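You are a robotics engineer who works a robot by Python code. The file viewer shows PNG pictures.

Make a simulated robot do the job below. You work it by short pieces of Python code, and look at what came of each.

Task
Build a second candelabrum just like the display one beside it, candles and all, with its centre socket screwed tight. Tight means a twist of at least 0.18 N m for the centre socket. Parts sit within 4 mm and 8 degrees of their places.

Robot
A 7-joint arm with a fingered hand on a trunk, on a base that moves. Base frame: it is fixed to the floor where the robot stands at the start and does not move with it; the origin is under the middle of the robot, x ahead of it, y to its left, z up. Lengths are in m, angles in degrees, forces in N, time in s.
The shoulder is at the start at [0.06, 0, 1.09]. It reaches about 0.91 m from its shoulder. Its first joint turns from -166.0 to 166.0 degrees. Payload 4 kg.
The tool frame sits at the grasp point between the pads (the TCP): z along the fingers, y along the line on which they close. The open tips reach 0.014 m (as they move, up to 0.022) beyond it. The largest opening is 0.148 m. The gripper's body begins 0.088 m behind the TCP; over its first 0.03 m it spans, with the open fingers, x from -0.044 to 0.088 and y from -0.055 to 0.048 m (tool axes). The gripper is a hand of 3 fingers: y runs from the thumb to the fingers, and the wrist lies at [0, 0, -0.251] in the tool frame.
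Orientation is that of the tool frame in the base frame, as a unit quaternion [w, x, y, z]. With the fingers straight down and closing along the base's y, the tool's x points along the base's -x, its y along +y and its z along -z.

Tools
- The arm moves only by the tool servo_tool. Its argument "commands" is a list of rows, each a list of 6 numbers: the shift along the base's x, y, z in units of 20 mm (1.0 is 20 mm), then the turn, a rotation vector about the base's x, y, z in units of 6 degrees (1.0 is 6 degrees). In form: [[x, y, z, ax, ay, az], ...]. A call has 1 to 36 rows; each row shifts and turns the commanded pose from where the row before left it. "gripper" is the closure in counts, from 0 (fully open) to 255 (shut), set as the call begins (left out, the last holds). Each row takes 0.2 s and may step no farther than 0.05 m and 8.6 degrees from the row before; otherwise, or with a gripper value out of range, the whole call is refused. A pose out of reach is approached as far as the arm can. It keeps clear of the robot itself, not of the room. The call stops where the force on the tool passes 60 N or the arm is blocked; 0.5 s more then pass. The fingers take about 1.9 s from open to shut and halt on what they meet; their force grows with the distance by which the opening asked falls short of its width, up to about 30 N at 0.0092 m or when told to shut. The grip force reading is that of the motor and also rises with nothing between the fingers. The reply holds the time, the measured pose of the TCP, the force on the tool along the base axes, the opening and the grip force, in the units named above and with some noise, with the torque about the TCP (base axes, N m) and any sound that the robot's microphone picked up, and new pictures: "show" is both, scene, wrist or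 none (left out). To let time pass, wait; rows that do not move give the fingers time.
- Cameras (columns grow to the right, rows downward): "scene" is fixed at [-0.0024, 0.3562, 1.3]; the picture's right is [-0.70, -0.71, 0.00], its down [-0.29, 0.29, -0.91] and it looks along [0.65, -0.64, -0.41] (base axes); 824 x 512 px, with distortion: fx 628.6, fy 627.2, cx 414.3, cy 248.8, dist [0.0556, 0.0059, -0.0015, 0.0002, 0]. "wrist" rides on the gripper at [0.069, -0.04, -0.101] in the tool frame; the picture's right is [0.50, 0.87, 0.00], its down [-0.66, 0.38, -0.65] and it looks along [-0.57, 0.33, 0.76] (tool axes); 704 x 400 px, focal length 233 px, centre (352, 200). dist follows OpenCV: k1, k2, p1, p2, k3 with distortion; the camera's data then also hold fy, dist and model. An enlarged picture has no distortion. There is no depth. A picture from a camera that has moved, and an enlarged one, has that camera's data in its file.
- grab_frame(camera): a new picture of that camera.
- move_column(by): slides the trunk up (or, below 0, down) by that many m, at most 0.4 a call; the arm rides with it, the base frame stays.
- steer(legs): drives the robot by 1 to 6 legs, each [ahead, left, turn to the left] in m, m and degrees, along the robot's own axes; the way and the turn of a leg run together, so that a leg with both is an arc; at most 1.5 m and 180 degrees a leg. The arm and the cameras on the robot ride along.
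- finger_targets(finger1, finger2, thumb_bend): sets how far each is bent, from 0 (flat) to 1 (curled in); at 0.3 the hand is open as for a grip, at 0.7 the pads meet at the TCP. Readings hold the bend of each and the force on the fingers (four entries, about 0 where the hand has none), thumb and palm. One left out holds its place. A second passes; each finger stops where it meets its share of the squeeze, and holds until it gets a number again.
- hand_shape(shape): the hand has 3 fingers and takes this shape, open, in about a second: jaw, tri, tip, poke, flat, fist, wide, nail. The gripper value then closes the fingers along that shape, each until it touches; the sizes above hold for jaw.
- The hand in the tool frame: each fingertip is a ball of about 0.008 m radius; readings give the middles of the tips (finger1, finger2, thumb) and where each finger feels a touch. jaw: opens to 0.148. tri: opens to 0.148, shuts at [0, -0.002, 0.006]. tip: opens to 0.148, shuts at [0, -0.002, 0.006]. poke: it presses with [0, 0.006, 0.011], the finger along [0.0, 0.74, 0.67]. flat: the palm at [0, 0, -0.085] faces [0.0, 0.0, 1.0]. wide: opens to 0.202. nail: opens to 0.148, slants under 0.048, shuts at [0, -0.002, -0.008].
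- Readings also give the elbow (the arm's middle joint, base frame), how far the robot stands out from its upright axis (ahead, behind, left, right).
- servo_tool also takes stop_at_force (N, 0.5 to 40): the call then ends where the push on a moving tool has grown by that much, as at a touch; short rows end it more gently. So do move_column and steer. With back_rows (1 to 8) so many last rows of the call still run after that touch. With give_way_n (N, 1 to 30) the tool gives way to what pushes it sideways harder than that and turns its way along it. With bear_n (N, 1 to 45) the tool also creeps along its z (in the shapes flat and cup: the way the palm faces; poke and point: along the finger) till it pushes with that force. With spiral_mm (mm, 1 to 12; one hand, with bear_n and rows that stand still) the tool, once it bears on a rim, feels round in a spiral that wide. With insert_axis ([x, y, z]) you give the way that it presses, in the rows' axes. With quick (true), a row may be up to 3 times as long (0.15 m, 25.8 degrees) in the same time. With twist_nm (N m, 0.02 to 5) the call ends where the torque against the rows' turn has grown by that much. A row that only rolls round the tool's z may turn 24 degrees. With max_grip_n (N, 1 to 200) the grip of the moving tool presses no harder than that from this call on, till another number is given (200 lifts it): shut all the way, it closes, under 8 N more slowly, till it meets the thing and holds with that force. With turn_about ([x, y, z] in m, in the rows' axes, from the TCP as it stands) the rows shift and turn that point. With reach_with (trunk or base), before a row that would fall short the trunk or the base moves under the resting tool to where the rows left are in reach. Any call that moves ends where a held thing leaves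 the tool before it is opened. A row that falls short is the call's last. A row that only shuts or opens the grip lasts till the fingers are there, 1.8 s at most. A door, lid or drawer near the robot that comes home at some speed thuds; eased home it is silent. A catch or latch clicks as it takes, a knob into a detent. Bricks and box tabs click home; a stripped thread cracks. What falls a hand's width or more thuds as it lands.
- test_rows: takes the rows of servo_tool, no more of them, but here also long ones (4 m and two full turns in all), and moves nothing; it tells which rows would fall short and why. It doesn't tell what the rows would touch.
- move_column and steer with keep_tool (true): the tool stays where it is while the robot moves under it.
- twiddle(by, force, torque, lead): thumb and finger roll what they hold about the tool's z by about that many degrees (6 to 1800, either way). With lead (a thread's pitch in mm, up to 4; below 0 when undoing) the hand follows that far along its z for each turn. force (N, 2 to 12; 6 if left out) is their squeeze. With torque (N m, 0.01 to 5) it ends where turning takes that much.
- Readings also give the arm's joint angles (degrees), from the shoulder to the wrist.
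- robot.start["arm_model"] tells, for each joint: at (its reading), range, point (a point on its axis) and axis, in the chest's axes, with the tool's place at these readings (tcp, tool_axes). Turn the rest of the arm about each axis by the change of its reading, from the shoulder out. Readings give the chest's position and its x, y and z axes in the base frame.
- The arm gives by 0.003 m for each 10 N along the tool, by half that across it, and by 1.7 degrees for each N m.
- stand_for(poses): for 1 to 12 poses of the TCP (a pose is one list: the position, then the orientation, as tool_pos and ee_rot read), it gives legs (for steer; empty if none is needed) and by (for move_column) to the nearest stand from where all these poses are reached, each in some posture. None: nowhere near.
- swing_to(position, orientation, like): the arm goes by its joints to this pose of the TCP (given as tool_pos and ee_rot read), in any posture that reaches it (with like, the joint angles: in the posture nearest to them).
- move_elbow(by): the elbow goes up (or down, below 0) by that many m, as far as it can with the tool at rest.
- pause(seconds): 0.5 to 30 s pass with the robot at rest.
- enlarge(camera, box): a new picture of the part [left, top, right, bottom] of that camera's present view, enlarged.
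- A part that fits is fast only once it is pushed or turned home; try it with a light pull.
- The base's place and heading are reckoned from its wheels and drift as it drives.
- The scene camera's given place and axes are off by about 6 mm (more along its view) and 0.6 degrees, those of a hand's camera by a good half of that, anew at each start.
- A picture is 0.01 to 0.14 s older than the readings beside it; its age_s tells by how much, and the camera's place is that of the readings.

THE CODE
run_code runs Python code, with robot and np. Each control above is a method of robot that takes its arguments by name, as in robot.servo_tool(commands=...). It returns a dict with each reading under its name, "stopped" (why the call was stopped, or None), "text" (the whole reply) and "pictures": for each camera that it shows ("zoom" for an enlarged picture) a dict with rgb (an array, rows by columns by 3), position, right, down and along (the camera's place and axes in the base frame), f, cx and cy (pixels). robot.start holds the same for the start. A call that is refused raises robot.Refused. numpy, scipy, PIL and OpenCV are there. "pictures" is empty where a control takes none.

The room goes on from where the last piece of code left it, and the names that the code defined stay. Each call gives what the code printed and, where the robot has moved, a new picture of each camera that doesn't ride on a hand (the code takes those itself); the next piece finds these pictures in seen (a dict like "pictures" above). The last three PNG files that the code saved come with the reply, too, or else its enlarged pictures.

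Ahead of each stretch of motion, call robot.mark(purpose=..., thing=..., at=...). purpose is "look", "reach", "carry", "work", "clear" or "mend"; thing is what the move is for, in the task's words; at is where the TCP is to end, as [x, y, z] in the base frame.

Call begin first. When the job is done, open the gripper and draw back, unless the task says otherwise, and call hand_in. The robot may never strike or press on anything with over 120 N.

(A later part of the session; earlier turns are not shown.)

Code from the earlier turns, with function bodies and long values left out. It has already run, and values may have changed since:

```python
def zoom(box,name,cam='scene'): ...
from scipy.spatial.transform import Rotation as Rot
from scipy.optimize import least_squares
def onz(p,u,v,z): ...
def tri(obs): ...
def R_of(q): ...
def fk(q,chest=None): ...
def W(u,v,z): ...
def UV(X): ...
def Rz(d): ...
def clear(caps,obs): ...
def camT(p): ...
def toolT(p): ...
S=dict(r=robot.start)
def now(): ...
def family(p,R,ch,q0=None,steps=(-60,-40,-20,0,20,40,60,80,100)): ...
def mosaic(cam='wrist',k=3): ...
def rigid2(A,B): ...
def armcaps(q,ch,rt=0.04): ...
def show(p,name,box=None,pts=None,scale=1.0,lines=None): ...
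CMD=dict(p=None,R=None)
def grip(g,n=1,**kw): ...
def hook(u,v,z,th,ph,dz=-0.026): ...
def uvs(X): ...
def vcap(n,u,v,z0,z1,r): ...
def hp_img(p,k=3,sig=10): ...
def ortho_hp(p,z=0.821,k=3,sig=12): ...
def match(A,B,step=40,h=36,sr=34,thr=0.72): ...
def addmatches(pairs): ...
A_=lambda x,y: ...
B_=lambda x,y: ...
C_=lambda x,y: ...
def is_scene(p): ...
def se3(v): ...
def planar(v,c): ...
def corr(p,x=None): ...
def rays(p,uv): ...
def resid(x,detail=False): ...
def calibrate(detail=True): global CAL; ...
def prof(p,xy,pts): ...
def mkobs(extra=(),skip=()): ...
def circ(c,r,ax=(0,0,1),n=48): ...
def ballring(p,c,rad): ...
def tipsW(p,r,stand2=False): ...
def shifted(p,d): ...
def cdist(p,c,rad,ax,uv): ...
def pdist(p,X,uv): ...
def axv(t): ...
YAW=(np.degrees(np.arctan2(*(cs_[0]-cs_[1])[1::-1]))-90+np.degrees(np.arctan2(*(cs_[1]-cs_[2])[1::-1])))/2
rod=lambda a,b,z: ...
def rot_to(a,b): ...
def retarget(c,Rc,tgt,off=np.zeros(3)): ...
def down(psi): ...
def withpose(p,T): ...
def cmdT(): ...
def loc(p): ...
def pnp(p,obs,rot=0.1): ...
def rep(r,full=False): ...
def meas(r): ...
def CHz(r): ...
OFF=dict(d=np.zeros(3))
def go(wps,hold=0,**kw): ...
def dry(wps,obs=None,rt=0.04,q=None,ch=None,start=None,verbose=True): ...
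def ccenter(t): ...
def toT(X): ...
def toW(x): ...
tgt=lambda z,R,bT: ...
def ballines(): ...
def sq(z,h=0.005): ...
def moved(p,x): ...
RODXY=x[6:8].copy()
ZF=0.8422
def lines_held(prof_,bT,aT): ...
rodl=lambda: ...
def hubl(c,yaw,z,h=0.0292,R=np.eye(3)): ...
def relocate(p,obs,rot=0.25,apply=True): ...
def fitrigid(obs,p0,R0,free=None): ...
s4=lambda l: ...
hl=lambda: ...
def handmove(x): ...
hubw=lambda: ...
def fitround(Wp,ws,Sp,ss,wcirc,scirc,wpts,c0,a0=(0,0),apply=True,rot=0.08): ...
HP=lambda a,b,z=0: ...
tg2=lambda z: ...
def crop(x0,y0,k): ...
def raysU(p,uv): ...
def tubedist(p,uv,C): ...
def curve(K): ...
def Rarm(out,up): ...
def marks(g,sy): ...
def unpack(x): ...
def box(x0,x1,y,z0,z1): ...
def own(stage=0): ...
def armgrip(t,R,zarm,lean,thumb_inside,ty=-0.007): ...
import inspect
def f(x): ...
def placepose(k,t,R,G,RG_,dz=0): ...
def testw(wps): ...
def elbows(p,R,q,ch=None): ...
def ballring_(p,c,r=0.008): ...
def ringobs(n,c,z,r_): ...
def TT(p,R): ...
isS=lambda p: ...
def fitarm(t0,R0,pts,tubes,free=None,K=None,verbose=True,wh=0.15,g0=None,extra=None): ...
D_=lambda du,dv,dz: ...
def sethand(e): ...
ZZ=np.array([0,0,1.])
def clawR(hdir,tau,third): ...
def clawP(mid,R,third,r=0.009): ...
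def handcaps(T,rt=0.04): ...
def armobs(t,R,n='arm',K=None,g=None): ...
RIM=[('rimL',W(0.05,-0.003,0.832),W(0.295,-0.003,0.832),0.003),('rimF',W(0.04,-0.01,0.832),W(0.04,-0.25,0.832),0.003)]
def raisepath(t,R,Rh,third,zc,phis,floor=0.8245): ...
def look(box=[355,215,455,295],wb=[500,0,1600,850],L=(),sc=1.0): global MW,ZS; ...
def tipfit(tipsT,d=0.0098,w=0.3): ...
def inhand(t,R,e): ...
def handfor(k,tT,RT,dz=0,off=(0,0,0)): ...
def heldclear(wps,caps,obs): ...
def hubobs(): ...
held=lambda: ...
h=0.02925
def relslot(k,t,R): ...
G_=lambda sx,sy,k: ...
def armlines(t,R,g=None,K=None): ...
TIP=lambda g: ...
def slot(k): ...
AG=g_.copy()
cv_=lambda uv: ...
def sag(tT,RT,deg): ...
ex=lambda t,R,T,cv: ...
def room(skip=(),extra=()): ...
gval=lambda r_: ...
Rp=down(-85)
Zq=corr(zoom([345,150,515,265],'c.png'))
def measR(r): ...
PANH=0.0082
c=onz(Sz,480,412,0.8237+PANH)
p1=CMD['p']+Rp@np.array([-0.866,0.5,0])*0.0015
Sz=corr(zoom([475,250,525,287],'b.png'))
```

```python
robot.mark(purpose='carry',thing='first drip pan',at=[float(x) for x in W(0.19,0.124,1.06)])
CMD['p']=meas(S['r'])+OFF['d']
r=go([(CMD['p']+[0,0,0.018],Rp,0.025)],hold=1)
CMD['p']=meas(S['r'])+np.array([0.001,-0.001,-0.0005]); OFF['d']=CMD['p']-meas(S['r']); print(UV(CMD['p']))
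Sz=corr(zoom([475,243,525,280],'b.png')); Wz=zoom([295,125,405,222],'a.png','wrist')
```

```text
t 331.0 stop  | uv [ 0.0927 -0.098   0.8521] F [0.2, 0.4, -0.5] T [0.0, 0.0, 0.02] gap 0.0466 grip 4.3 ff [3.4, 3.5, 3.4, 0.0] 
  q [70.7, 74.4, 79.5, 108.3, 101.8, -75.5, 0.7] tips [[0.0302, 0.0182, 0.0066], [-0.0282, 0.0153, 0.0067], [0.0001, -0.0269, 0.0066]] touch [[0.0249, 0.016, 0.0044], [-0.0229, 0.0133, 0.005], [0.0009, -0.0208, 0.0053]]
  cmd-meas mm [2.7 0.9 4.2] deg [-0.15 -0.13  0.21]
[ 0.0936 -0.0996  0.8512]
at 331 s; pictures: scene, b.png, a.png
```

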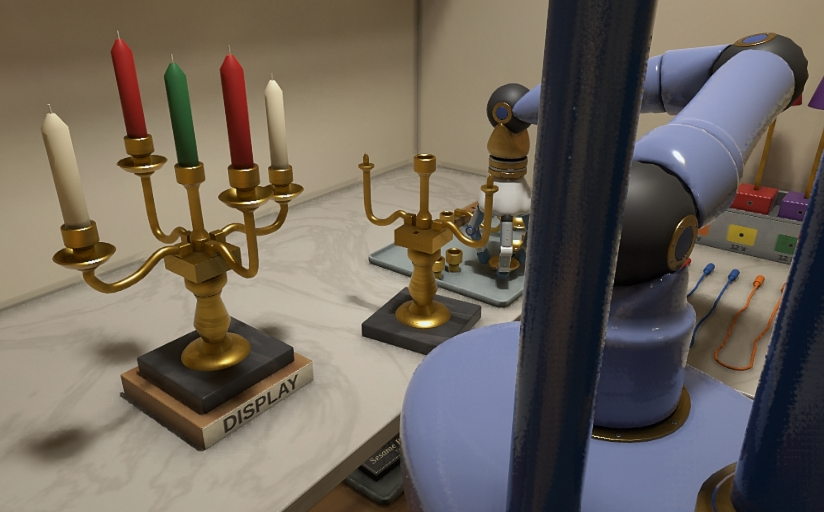

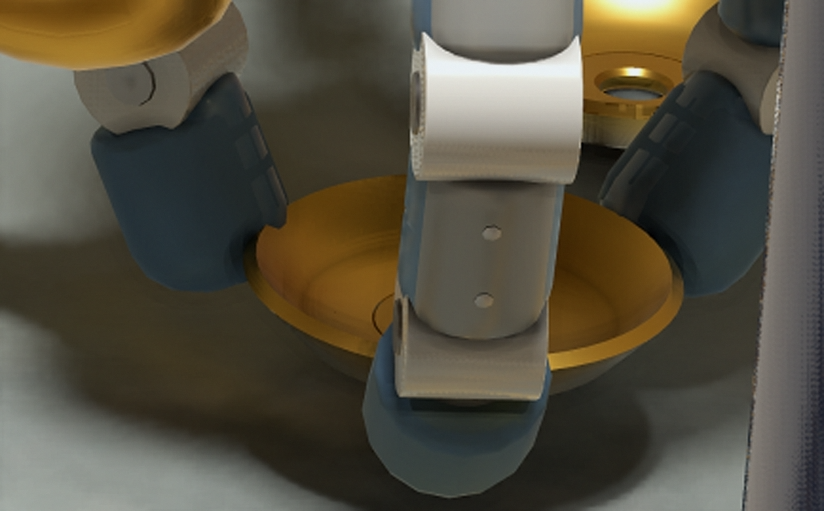

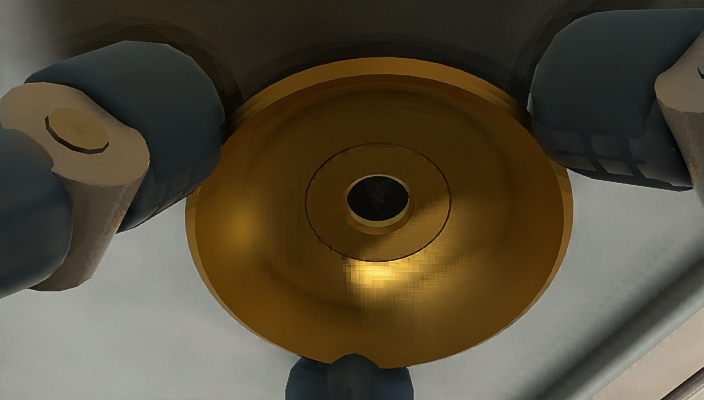

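```python
def seated(k,obs,g=None,pitch0=2.0):
    "pitch, roll and yaw of an arm in its slot from scene pixels"
    g=AG if g is None else g; ts,Rs=slot(k)
    def pose(x):
        R=Rs@Rot.from_rotvec(np.radians(x[:3])).as_matrix(); return ts+[0,0,x[3]*0.001]+(R-Rs)@[0,0,0.01],R
    def f(x):
        t,R=pose(x); return np.r_[np.concatenate([pdist(p,t+R@np.array(m),np.array(uv,float)) for p,m,uv in obs])*1000/0.3,x[0]/1.0,(x[1]-pitch0)/2,x[2]/0.8,(x[3]-0.2)/0.4]
    r=least_squares(f,[0,pitch0,0,0]); print('seated',k,r.x.round(2),r.fun.round(1)); return pose(r.x)
COL=lambda g:(g[6],0,g[9])
SEAT={0:seated(0,[(Zq,TIP(AG),(128,13)),(Zq,COL(AG),(129,66))]),2:seated(2,[(Zq,TIP(AG),(680,108)),(Zq,COL(AG),(677,164))])}
for k,(t,R) in SEAT.items(): print(k,UV(t+R@TIP(AG)).round(4),UV(t+R@COL(AG)).round(4))
BUILT=armobs(*SEAT[2],n='A')+armobs(*SEAT[0],n='B')
# the pan in the hand
def fitheld(Wp,s,circles,c0,a0=(0,0),extra=None):
    w=withpose(Wp,np.eye(4)); ax=lambda a:-axv(a)
    def f(x):
        o=[cdist(w,x[:3]+ax(x[3:])*z,r_,ax(x[3:]),np.array(l,float)/s) for r_,z,l in circles]
        if extra: o.append(extra(x[:3],ax(x[3:])))
        return np.concatenate(o)*1000
    r=least_squares(f,np.r_[c0,a0],x_scale=0.001); print('held foot',r.x[:3].round(4),'tilt',np.degrees(r.x[3:]).round(1),r.fun.round(1)); return r.x[:3],ax(r.x[3:])
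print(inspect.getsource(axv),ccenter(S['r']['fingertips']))
cc,_=ccenter(S['r']['fingertips'])
bT,aT=fitheld(Wz,1,[(0.0264,PANH,[(186,205),(573,200),(380,57),(260,97),(500,95),(230,310),(530,312)]),(0.0105,0.0027,[(306,202),(451,202),(378,143),(378,261)])],np.r_[cc,0.013],extra=lambda b,a:((b+a*PANH)[:2]-cc)*0.5)
```

```text
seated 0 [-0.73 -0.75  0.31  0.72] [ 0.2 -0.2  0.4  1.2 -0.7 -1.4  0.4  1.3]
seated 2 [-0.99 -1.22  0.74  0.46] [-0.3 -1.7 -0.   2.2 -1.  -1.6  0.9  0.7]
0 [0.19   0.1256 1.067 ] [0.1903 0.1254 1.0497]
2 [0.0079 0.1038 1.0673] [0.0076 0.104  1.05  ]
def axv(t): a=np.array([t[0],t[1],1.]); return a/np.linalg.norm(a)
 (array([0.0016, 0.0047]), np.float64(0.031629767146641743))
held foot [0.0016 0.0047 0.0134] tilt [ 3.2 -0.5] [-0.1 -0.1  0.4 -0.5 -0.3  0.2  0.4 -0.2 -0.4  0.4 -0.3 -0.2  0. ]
at 331 s; pictures: none, as the robot has not moved
```

```python
SP={k:(t+R@TIP(AG),t+R@COL(AG)) for k,(t,R) in SEAT.items()}
def upright(Rn,aT):
    return rot_to(Rn@aT,ZZ)@Rn
def panobs(bT,aT): 
    P=circ(bT+aT*0.008,0.0255,aT,10); return [('pan',a,b_,0.002) for a,b_ in zip(P[:-1],P[1:])]+[('pan',bT+aT*0.004,bT+aT*0.0041,0.004)]
Rq=upright(down(-85),aT*0.6+np.array([0,0,-0.4])); HV=SP[0][0]+[0,0,0.006]-Rq@bT
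w=[(CMD['p']+[0,0,0.05],Rp,0.1,0.03),(W(0.16,-0.02,1.06),Rq,0.2,0.06),(HV+D_(0,-0.03,0.012),Rq,0.18,0.02),(HV,Rq,0.08)]
dry(w,obs=room(),rt=0.033); heldclear(w,panobs(bT,aT),room())
r=go(w,hold=1)
panl=lambda:lines_held([(0.0264,PANH),(0.0045,0.0027),(0.0105,0.0027),(0.018,0.001)],bT,aT)
M42,Z42=look(box=[335,125,405,185],wb=[600,0,1500,800],L=panl()+armlines(*SEAT[0])+hubw(),sc=1.2)
```

```text
rows 14 ikerr 0.0000 clear 0.0176 ('f2', 'B') q_end [ 46.  51.  99.  99. 131. -91.  23.] elbow [-0.102 -0.007  1.306] margin [ 93.  45.  48.  39.  33.  21. 149.] maxstep 4.0
 test: every row is in reach
 held clear (np.float64(0.0042), 'pan', 'B')
t 334.6 stop stopped in row 15: the held thing left the tool; the commanded pose is now the measured on | uv [0.1942 0.129  1.0882] F [0.1, 0.0, -0.2] T [-0.01, -0.02, 0.0] gap 0.0274 grip 0.1 ff [0.1, 0.0, 0.0, 0.0] 
  q [45.5, 50.9, 98.6, 98.6, 131.7, -90.7, 23.0] tips [[0.0222, 0.0121, 0.0048], [-0.0198, 0.0109, 0.0053], [-0.0003, -0.0183, 0.0055]] touch None
  extra {'heard': 'thud'}
  stopped at [0.1947 0.1272 1.0864] short of the end by mm [0. 0. 0.]
at 335 s; pictures: scene, m.png, z.png
```

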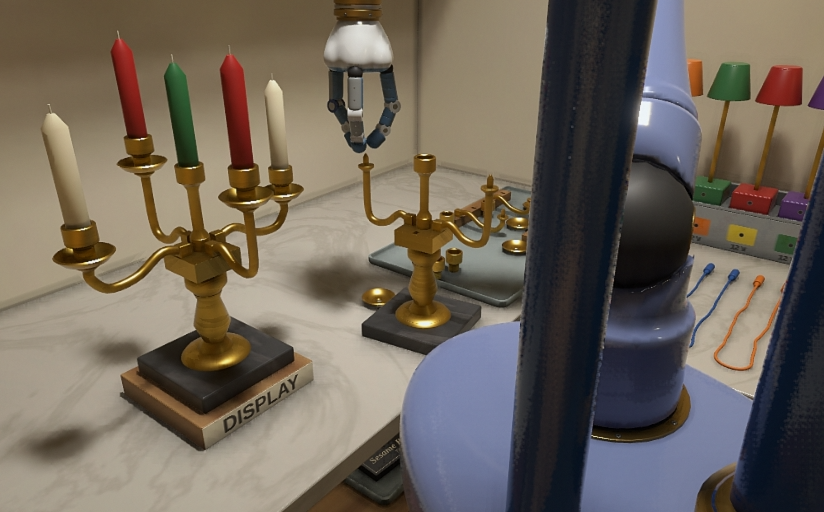

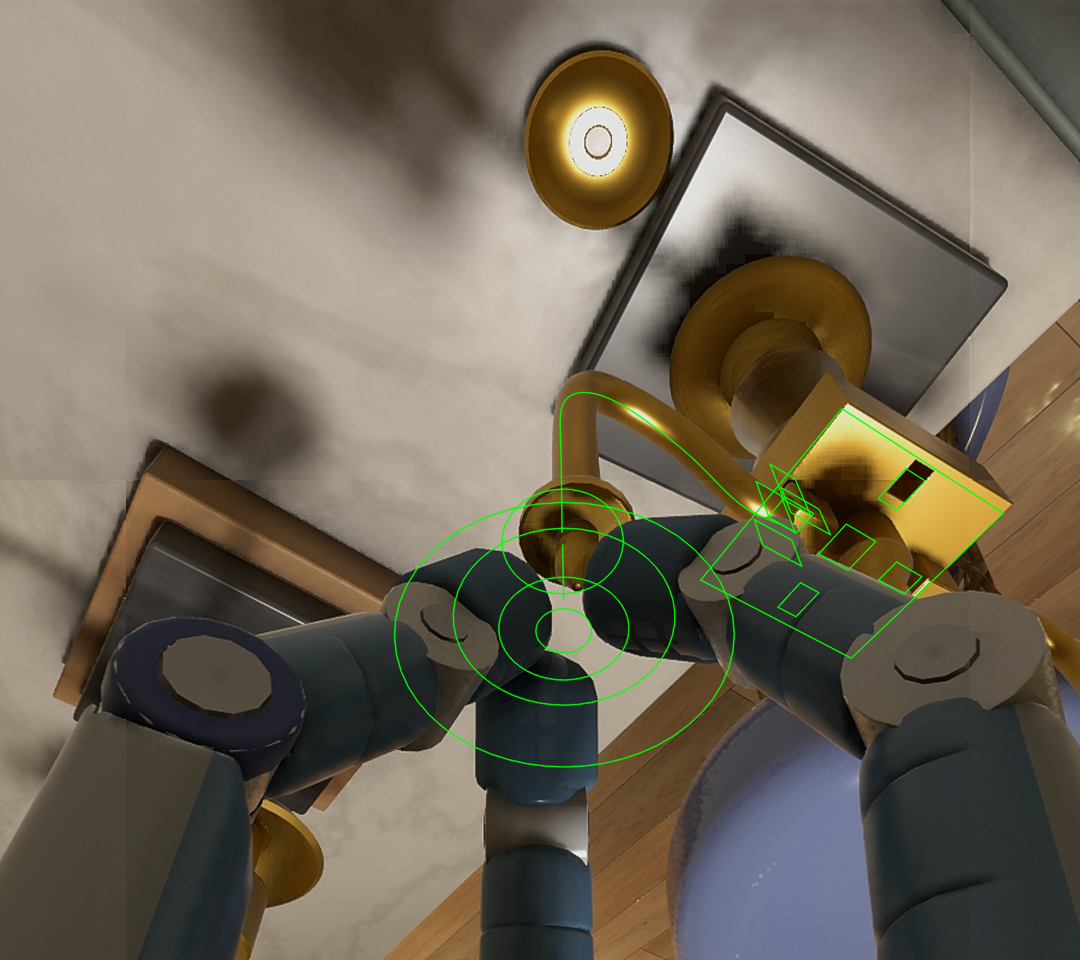

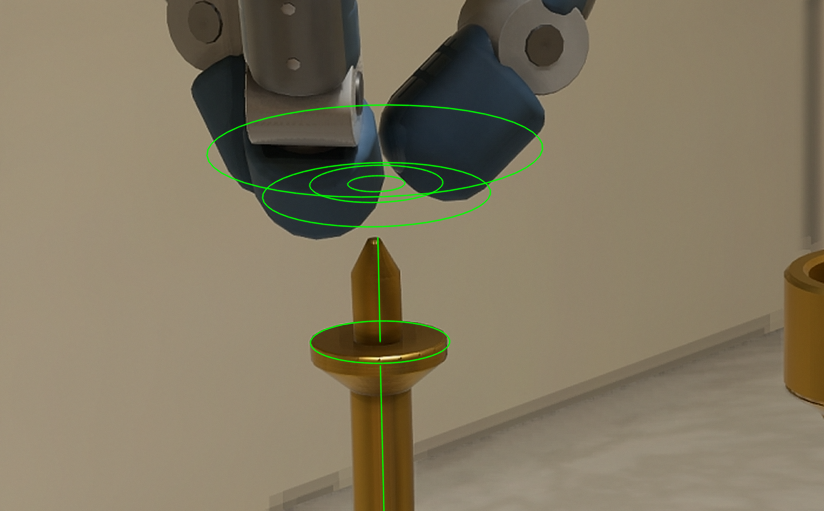

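```python
Zp=corr(zoom([350,275,430,330],'z.png'))
Wl=loc(M42); cv_=lambda uv:np.array(uv,float)/1.2+[600,0]
hwp=[(HP(h,-h),cv_((848,404))),(HP(-h,-h),cv_((1011,501))),(HP(h,-h,-0.0225),cv_((826,372))),(SP[0][0],cv_((578,586))),(HP(0,-0.0211),cv_((910,482)))]
x,e=pnp(Wl,hwp,0.2); print((x[:3]*1000).round(1),np.degrees(x[3:]).round(2),e); Wl2=moved(Wl,x)
c=onz(Wl2,*cv_((598,141)),0.8227); print('pan',UV(c))
print('base corners',[UV(onz(Wl2,*cv_(uv),ZF)).round(4) for uv in ((726,103),(1008,284),(575,400))])
show(Zp,'z.png',lines=[circ(np.r_[c[:2],0.82+PANH],0.0264)])
```

```text
[1.3 1.5 4.4] [-0.18 -0.19 -0.46] 1.1688260396244647
pan [0.1974 0.0957 0.8227]
base corners [array([0.1709, 0.0611, 0.8422]), array([0.045 , 0.0417, 0.8422]), array([0.1537, 0.171 , 0.8422])]
at 335 s; pictures: z.png
```

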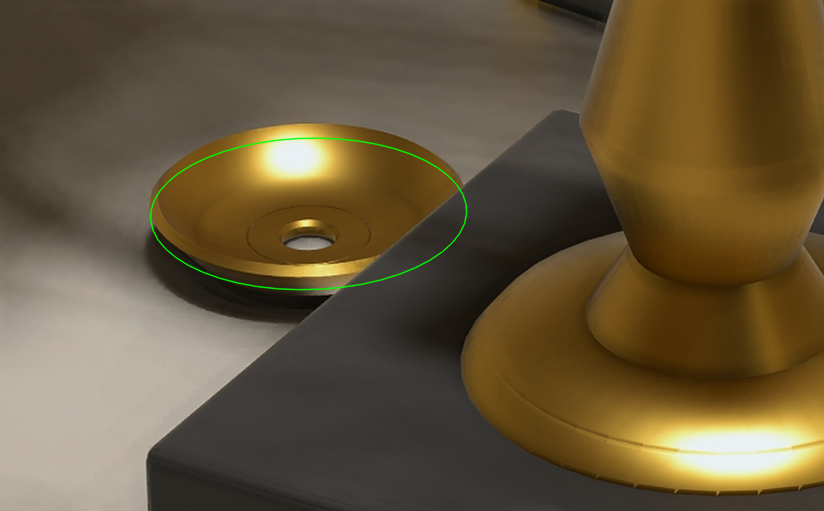

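```python
dT=x[:3]+np.cross(x[3:],CMD['p']-Wl['position']); print(dT, CMD['p']-meas(S['r']))
CMD['p']=CMD['p']+dT*0.7; OFF['d']=CMD['p']-meas(S['r'])
cP=tri([(Wl2,*cv_((598,141))),(Zp,308,236)]); print(UV(cP[0]),cP[1]); cP=cP[0]
BASEC=[np.r_[RODXY,0]+Rz(YAW)@[i*0.06,j*0.06,0] for i,j in ((1,1),(1,-1),(-1,-1),(-1,1),(1,1))]
BASEO=[('base',a+[0,0,z],b_+[0,0,z],0.003) for a,b_ in zip(BASEC[:-1],BASEC[1:]) for z in (0.828,0.839)]
az=np.radians(-75); Rp=down(-105); AXP=cP+D_(np.cos(az),np.sin(az),0)*0.030; AXP[2]=0.8215+0.0165
w1=[(CMD['p']+D_(0.015,-0.04,0.012),CMD['R'],0.15,0.02),(W(0.228,0.03,1.06),Rp,0.2,0.03),(W(0.225,0.036,0.90),Rp,0.2)]
w2=[(np.r_[AXP[:2],0.868],Rp,0.05,0.01),(np.r_[AXP[:2],0.853],Rp,0.04)]
ob=room(extra=BASEO+RIM)
q=dry(w1,obs=ob,rt=0.03); q=dry(w2,obs=ob,rt=0.069,q=q,start=(w1[-1][0],Rp)); q=dry([(AXP,Rp,0.03)],obs=ob,rt=0.069,q=q,start=(w2[-1][0],Rp))
caps=handcaps(TT(AXP,Rp),0.069)
for nm in ('B','base','rimL','sA','hub'): print(nm,clear(caps,[o for o in ob if o[0]==nm]))
```

```text
[0.0021 0.0016 0.0041] [ 0.0001 -0.0016 -0.0008]
[0.1976 0.0957 0.8236] [0.0001, 0.0001]
rows 11 ikerr 0.0000 clear 0.0163 ('f2', 'B') q_end [ 44.  64.  76. 101. 114. -73.  36.] elbow [-0.079 -0.048  1.23 ] margin [119.  54.  49.  46.  33.  21. 136.] maxstep 4.0
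 test: every row is in reach
rows 7 ikerr 0.0000 clear 0.0043 ('f2p', 'B') q_end [ 43.  66.  73. 109. 109. -67.  44.] elbow [-0.075 -0.051  1.219] margin [120.  52.  71.  38.  50.  43. 128.] maxstep 2.0
rows 3 ikerr 0.0000 clear 0.004 ('f1m', 'rimL') q_end [ 42.  67.  71. 109. 107. -66.  45.] elbow [-0.071 -0.053  1.211] margin [121.  51.  75.  38.  55.  48. 127.] maxstep 1.0
B (np.float64(0.015), 'wrist', 'B')
base (np.float64(0.0166), 'f2m', 'base')
rimL (np.float64(0.004), 'f1m', 'rimL')
sA (np.float64(0.0137), 'f1m', 'sA')
hub (np.float64(0.0413), 'wrist', 'hub')
at 335 s; pictures: scene
```

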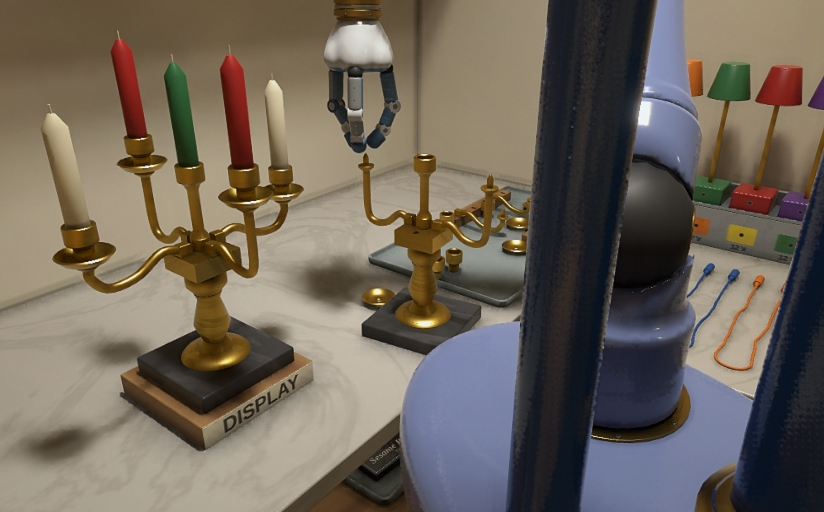

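```python
AXP=cP+D_(np.cos(az),np.sin(az),0)*0.024; AXP[2]=0.821+0.0168
w1=[(CMD['p']+D_(0.015,-0.04,0.014),CMD['R'],0.15,0.02),(W(0.228,0.032,1.06),Rp,0.2,0.03),(W(0.222,0.042,0.885),Rp,0.2)]
w2=[(np.r_[AXP[:2],0.866],Rp,0.04,0.008),(np.r_[AXP[:2],0.855],Rp,0.03)]
q=dry(w1,obs=ob,rt=0.03); q=dry(w2,obs=ob,rt=0.063,q=q,start=(w1[-1][0],Rp))
robot.mark(purpose='mend',thing='first drip pan',at=[float(x) for x in AXP])
r=go(w1,gripper=gval(0.03),max_grip_n=11)
r=go(w2,gripper=gval(0.063))
M43,Z43=look(box=[340,255,440,330],wb=[300,0,1800,1100],L=[circ(np.r_[cP[:2],0.821+0.009],0.0264)],sc=0.8)
```

```text
rows 11 ikerr 0.0000 clear 0.0166 ('f2', 'B') q_end [ 43.  65.  75. 102. 113. -71.  38.] elbow [-0.077 -0.049  1.226] margin [119.  53.  49.  45.  33.  21. 134.] maxstep 4.0
 test: every row is in reach
rows 7 ikerr 0.0000 clear 0.0003 ('f2p', 'B') q_end [ 43.  65.  73. 110. 109. -67.  45.] elbow [-0.074 -0.05   1.222] margin [121.  53.  72.  37.  52.  44. 127.] maxstep 1.0
t 338.2 stop  | uv [0.2198 0.0423 0.8842] F [0.0, 0.9, -0.3] T [0.0, 0.01, 0.01] gap 0.043 grip 0.0 ff [0.0, 0.0, 0.1, 0.0] 
  q [43.3, 64.5, 74.5, 102.8, 112.9, -70.8, 38.5] tips [[0.0261, 0.0152, 0.0059], [-0.0265, 0.0145, 0.0058], [-0.0002, -0.0302, 0.006]] touch None
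  cmd-meas mm [ 2.2 -0.   1.6] deg [-0.15  0.12 -0.21]
t 339.9 stop  | uv [0.2015 0.0738 0.8535] F [0.4, -0.3, 0.2] T [0.03, 0.0, 0.02] gap 0.1087 grip 0.2 ff [0.0, 0.0, 0.1, 0.0] 
  q [42.6, 65.4, 72.4, 109.9, 108.9, -66.5, 45.9] tips [[0.0542, 0.0304, 0.0051], [-0.0531, 0.0311, 0.0053], [0.0005, -0.0617, 0.0055]] touch None
  cmd-meas mm [ 2.3 -1.   2.3] deg [-0.11  0.12 -0.16]
at 340 s; pictures: scene, m.png, z.png
```

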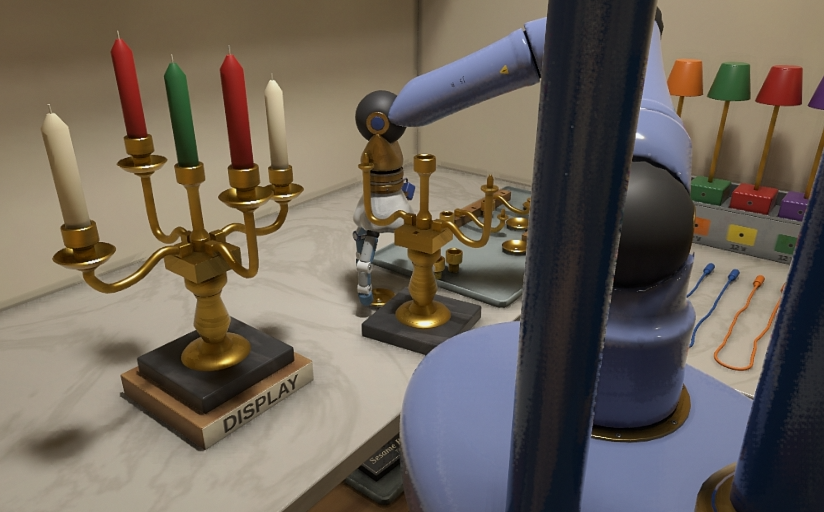

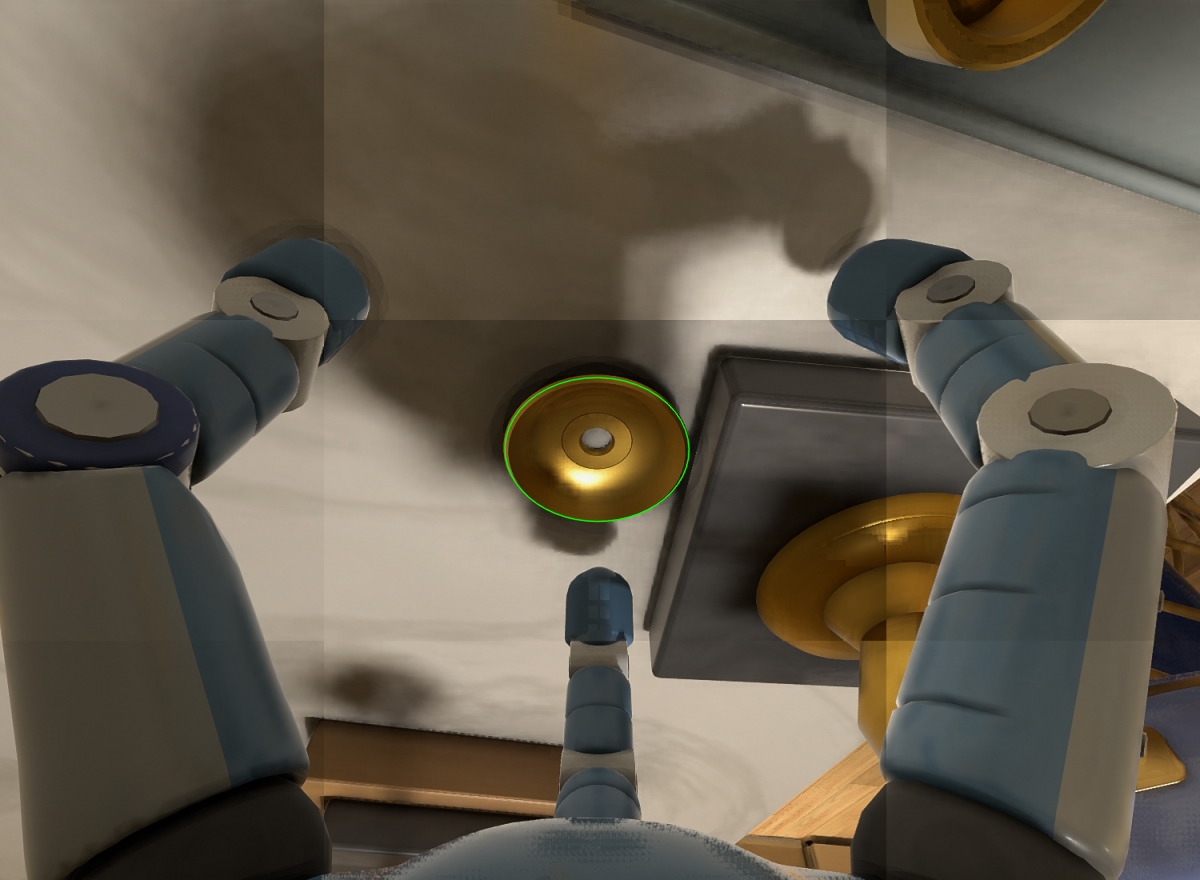

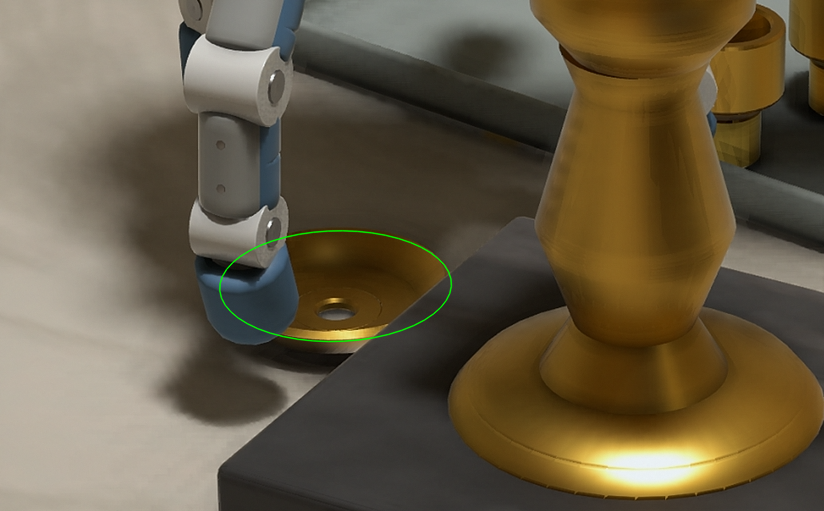

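```python
import inspect
MW=mosaic(); show(loc(MW),'m.png',scale=0.6)
print(S['r']['fingertips'],S['r']['bend'],UV(now()[0]))
```

```text
[[0.0542, 0.0304, 0.0051], [-0.0531, 0.0311, 0.0053], [0.0005, -0.0617, 0.0055]] [0.41, 0.4, 0.41] [0.2015 0.0738 0.8535]
at 340 s; pictures: m.png
```

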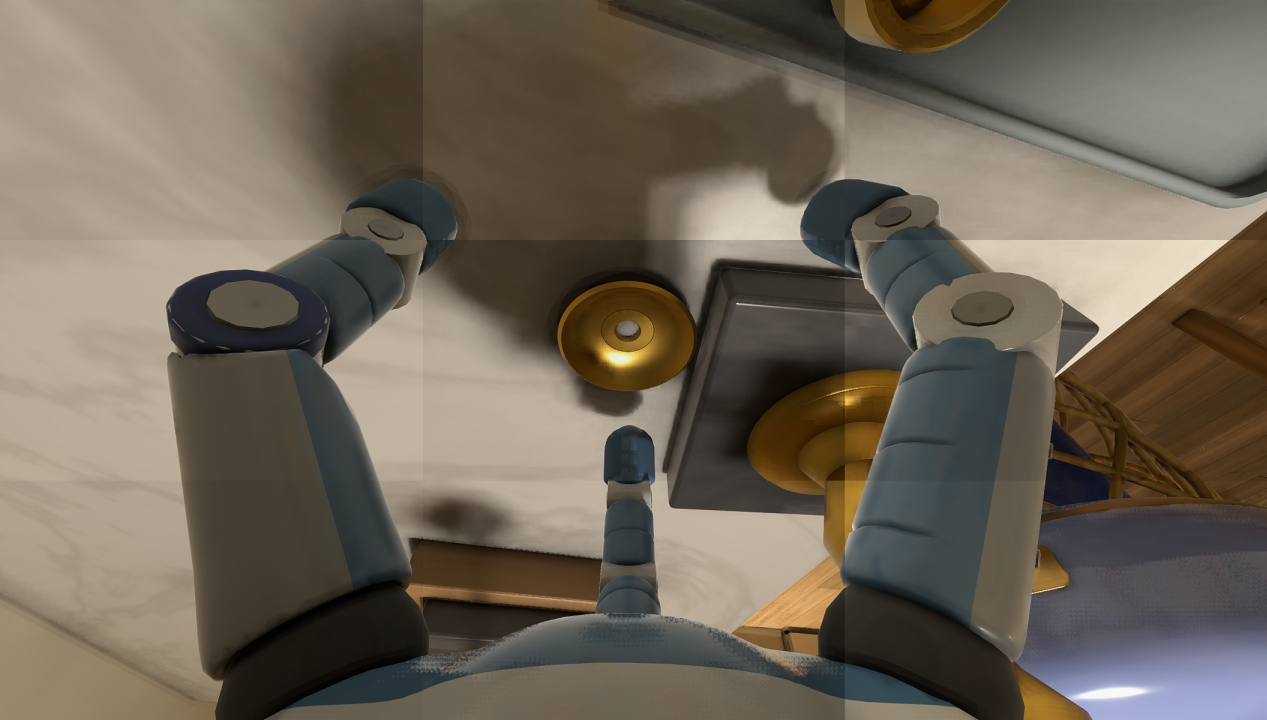

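```python
w=loc(MW)
for px in [(715,262),(668,470),(1098,325)]:
    print(px,UV(onz(w,px[0]/0.6,px[1]/0.6,0.821)),UV(onz(w,px[0]/0.6,px[1]/0.6,0.835)))
L=[]
for d in ((0.866,0.5),(-0.866,0.5),(0,-1)):
    dd=CMD['R']@np.array([d[0],d[1],0])
    for r_ in (0.063,0.05,0.038,0.027):
        c=np.r_[AXP[:2],0.829]+dd*r_; L.append(circ(c,0.008,np.array([0,0,1.]),24)); print(d,r_,UV(c).round(4))
L.append(circ(np.r_[cP[:2],0.830],0.0264,np.array([0,0,1.]),40))
show(w,'m.png',box=[500,150,1700,950],lines=L)
print(BASEO[:2])
```

```text
(715, 262) [0.1752 0.0591 0.821 ] [0.1801 0.0526 0.835 ]
(668, 470) [0.1516 0.1849 0.821 ] [0.1589 0.1654 0.835 ]
(1098, 325) [0.0165 0.0456 0.821 ] [0.0379 0.0405 0.835 ]
(0.866, 0.5) 0.063 [0.1593 0.028  0.829 ]
(0.866, 0.5) 0.05 [0.1685 0.0372 0.829 ]
(0.866, 0.5) 0.038 [0.177  0.0457 0.829 ]
(0.866, 0.5) 0.027 [0.1847 0.0534 0.829 ]
(-0.866, 0.5) 0.063 [0.1875 0.1334 0.829 ]
(-0.866, 0.5) 0.05 [0.1909 0.1208 0.829 ]
(-0.866, 0.5) 0.038 [0.194  0.1092 0.829 ]
(-0.866, 0.5) 0.027 [0.1968 0.0986 0.829 ]
(0, -1) 0.063 [0.2647 0.0562 0.829 ]
(0, -1) 0.05 [0.2521 0.0596 0.829 ]
(0, -1) 0.038 [0.2405 0.0627 0.829 ]
(0, -1) 0.027 [0.2299 0.0655 0.829 ]
[('base', array([ 0.5928, -0.1243,  0.828 ]), array([ 0.6292, -0.2387,  0.828 ]), 0.003), ('base', array([ 0.5928, -0.1243,  0.839 ]), array([ 0.6292, -0.2387,  0.839 ]), 0.003)]
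at 340 s; pictures: m.png
```

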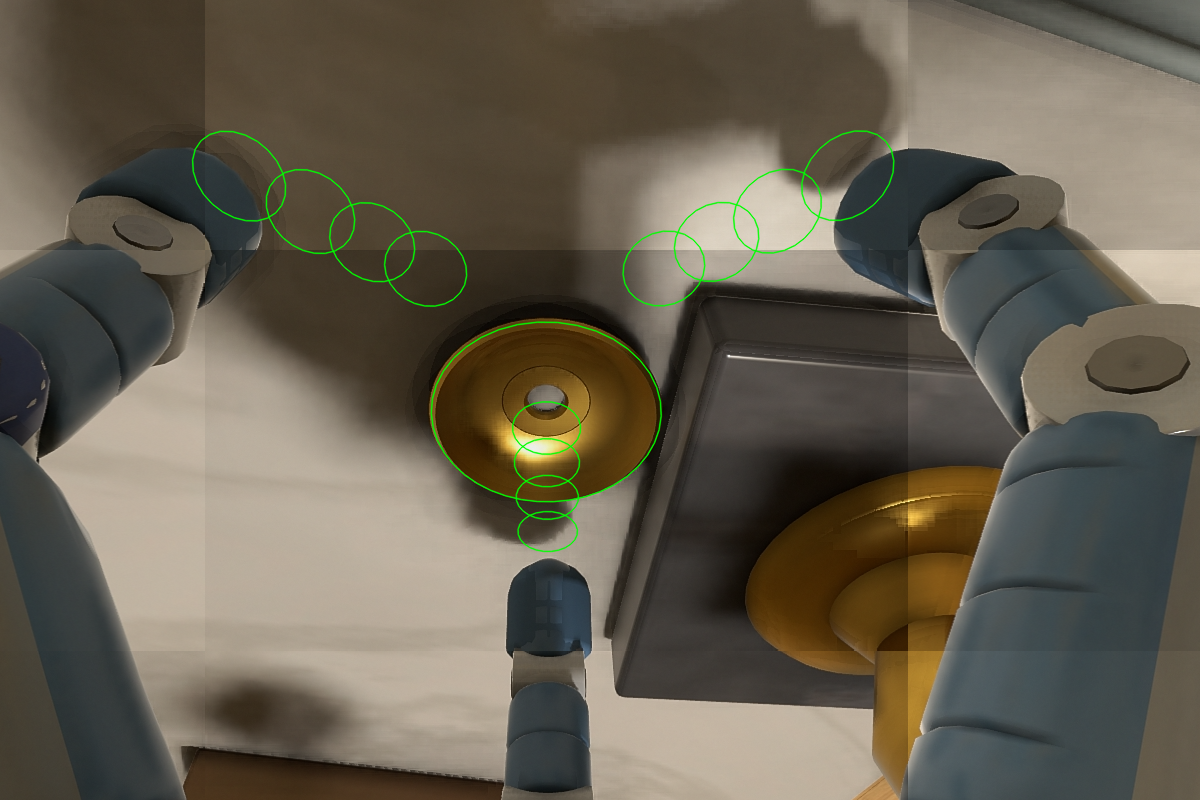

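```python
AXP=AXP+D_(0.001,-0.002,0)
robot.mark(purpose='mend',thing='fallen drip pan',at=[float(x) for x in AXP])
r=go([(AXP,Rp,0.06)],max_grip_n=8)
r=grip(gval(0.038),n=1,max_grip_n=8)
print(r['bend'])
MW=mosaic(); show(loc(MW),'m.png',box=[500,150,1700,950],lines=[circ(np.r_[AXP[:2],0.830],0.0264,np.array([0,0,1.]),40)])
```

```text
t 340.8 stop  | uv [0.2033 0.0723 0.8357] F [0.3, -1.1, 0.3] T [0.01, -0.02, 0.0] gap 0.1087 grip 0.1 ff [0.0, 0.1, 0.0, 0.0] 
  q [41.7, 66.8, 70.3, 109.4, 107.3, -65.2, 46.2] tips [[0.0542, 0.0304, 0.0051], [-0.0531, 0.0311, 0.0053], [0.0005, -0.0617, 0.0055]] touch None
  cmd-meas mm [ 1.2 -0.9  2.4] deg [-0.12  0.13 -0.16]
t 342.5 stop  | uv [0.2033 0.0721 0.8358] F [-0.01, 0.16, -0.08] T [0.0, 0.02, 0.05] gap 0.0595 grip 0.1 ff [0.0, 0.0, 0.1, 0.0] 
  q [41.8, 66.8, 70.4, 109.5, 107.2, -65.1, 46.2] tips [[0.0316, 0.0186, 0.0069], [-0.0313, 0.0185, 0.0055], [0.0002, -0.0389, 0.0062]] touch None
[0.55, 0.55, 0.53]
at 342 s; pictures: scene, m.png
```

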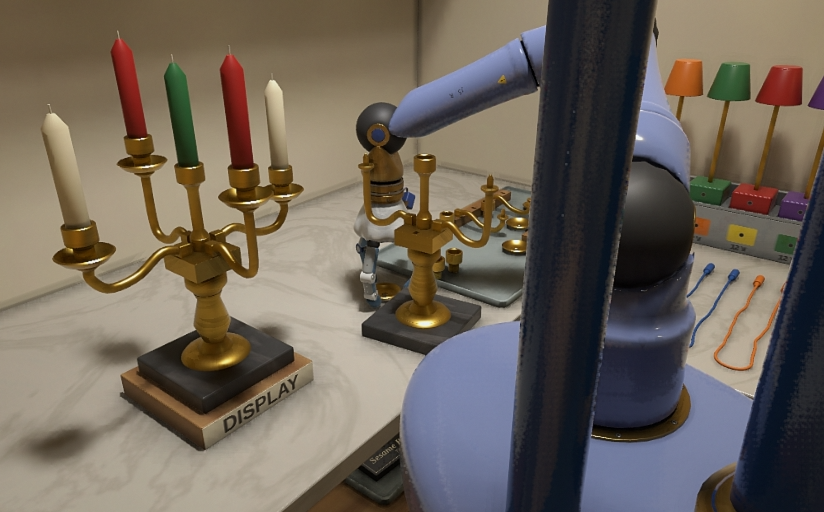

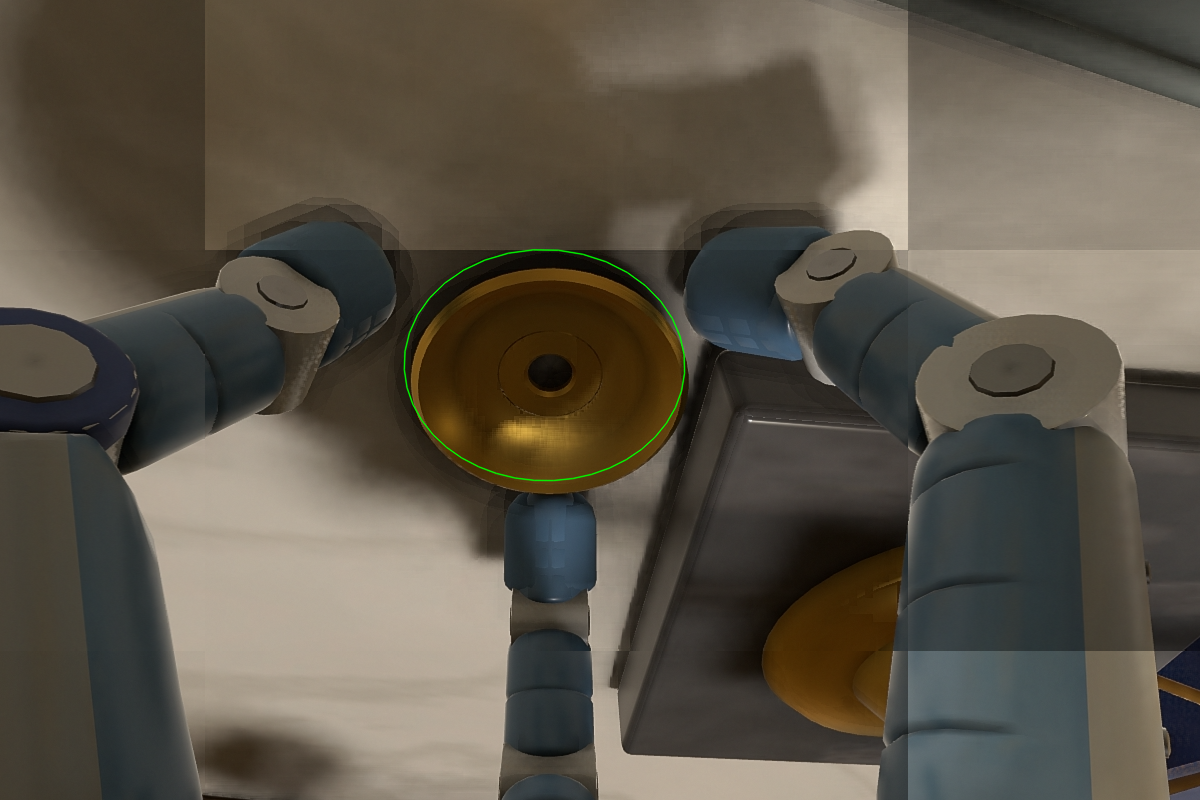

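```python
r=robot.servo_tool(commands=[[0]*6]*4,bear_n=10); rep(r); print(r['text'][:300])
MW=mosaic(); show(withpose(MW,toolT(robot.grab_frame(camera='wrist')['pictures']['wrist'])),'m.png',box=[700,300,1500,850],scale=1.5)
ZS=corr(zoom([350,265,420,320],'z.png'))
```

```text
t 343.4 stop  | uv [0.2043 0.0714 0.8334] F [-0.24, -0.34, 7.24] T [0.03, 0.15, 0.0] gap 0.0606 grip 0.0 ff [4.8, 5.2, 1.2, 0.1] 
  q [41.6, 67.0, 70.1, 109.3, 107.1, -64.9, 46.2] tips [[0.0339, 0.0193, 0.0052], [-0.0327, 0.0192, 0.0055], [0.0005, -0.0377, 0.0055]] touch [[0.0327, 0.0185, 0.0145], [-0.0335, 0.0176, 0.0139], [0.0, -0.0411, 0.0147]]
time_s: 343.4
tool_pos: [0.6649, -0.2258, 0.835]
ee_rot: [0.0, -0.665, 0.747, 0.0]
force: [-0.3, -0.5, 10.9]
mean force: [-0.24, -0.34, 7.24]
wrist_torque: [0.03, 0.15, 0.0]
finger_gap: 0.0606
grip_force: 0.0
shape: tip
bend: [0.54, 0.54, 0.54]
finger forces: [4.8, 5.2, 0.0, 0.0, 1.2, 0.1]
fingertip
at 343 s; pictures: scene, m.png, z.png
```

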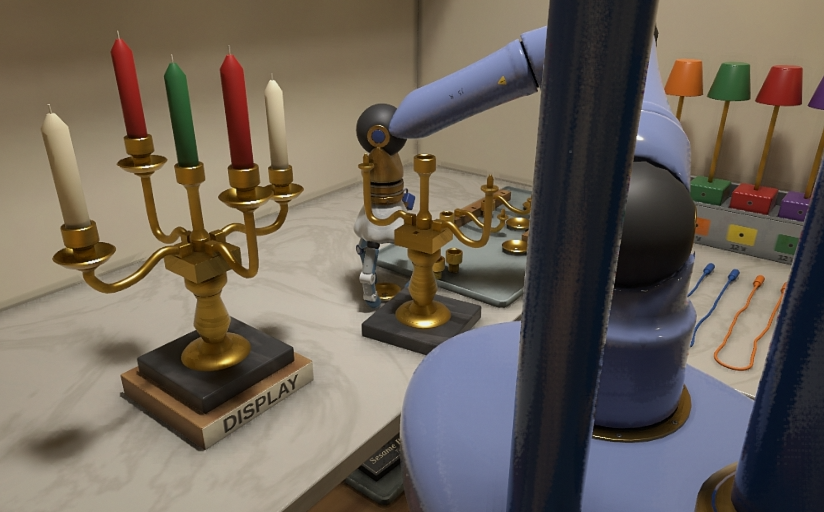

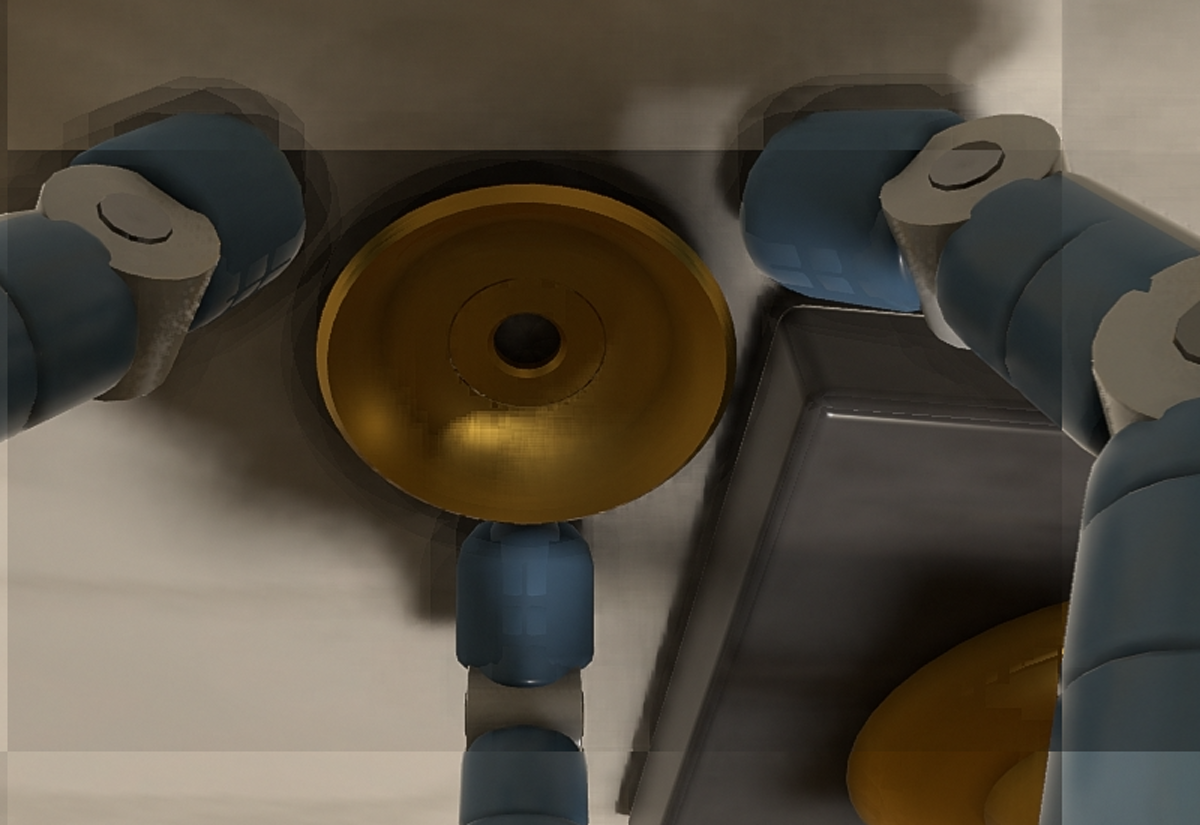

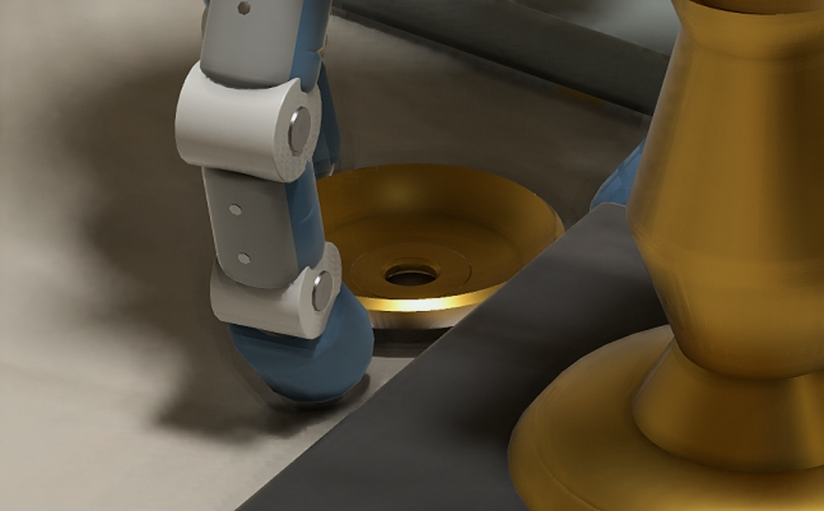

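```python
rv=Rp@np.array([-0.9,0,0])/6
r=robot.servo_tool(commands=[[0,0,0,*rv]]+[[0]*6]*2,bear_n=16); rep(r)
r=robot.servo_tool(commands=[[0]*6]*5,gripper=190,max_grip_n=9,bear_n=16); rep(r); print(r['bend'],r['force'])
MW=mosaic(); show(MW,'m.png',box=[700,300,1500,850],scale=1.5)
ZS=corr(zoom([350,265,420,320],'z.png'))
```

```text
t 344.3 stop  | uv [0.2046 0.0731 0.8353] F [-1.19, -0.93, 15.73] T [0.02, 0.15, 0.01] gap 0.0601 grip 0.0 ff [6.6, 6.6, 3.3, 0.0] 
  q [41.1, 67.1, 70.0, 108.6, 107.7, -65.6, 45.8] tips [[0.0339, 0.0193, 0.0052], [-0.0331, 0.0187, 0.0063], [0.0005, -0.0377, 0.0055]] touch [[0.0335, 0.0173, 0.0143], [-0.0342, 0.0162, 0.0151], [-0.0015, -0.0411, 0.0143]]
t 345.5 stop  | uv [0.204  0.0717 0.833 ] F [-0.15, -0.23, 14.73] T [-0.13, -0.13, 0.03] gap 0.0511 grip 8.8 ff [13.6, 9.3, 12.8, 0.1] 
  q [41.1, 67.1, 69.8, 108.7, 107.3, -65.3, 46.0] tips [[0.0274, 0.0147, 0.0058], [-0.027, 0.0149, 0.0052], [0.0001, -0.031, 0.0045]] touch [[0.0249, 0.0136, 0.0077], [-0.0233, 0.0123, 0.0066], [-0.0007, -0.0297, 0.0091]]
[0.58, 0.58, 0.56] [0.4, 0.3, 16.5]
at 346 s; pictures: scene, m.png, z.png
```

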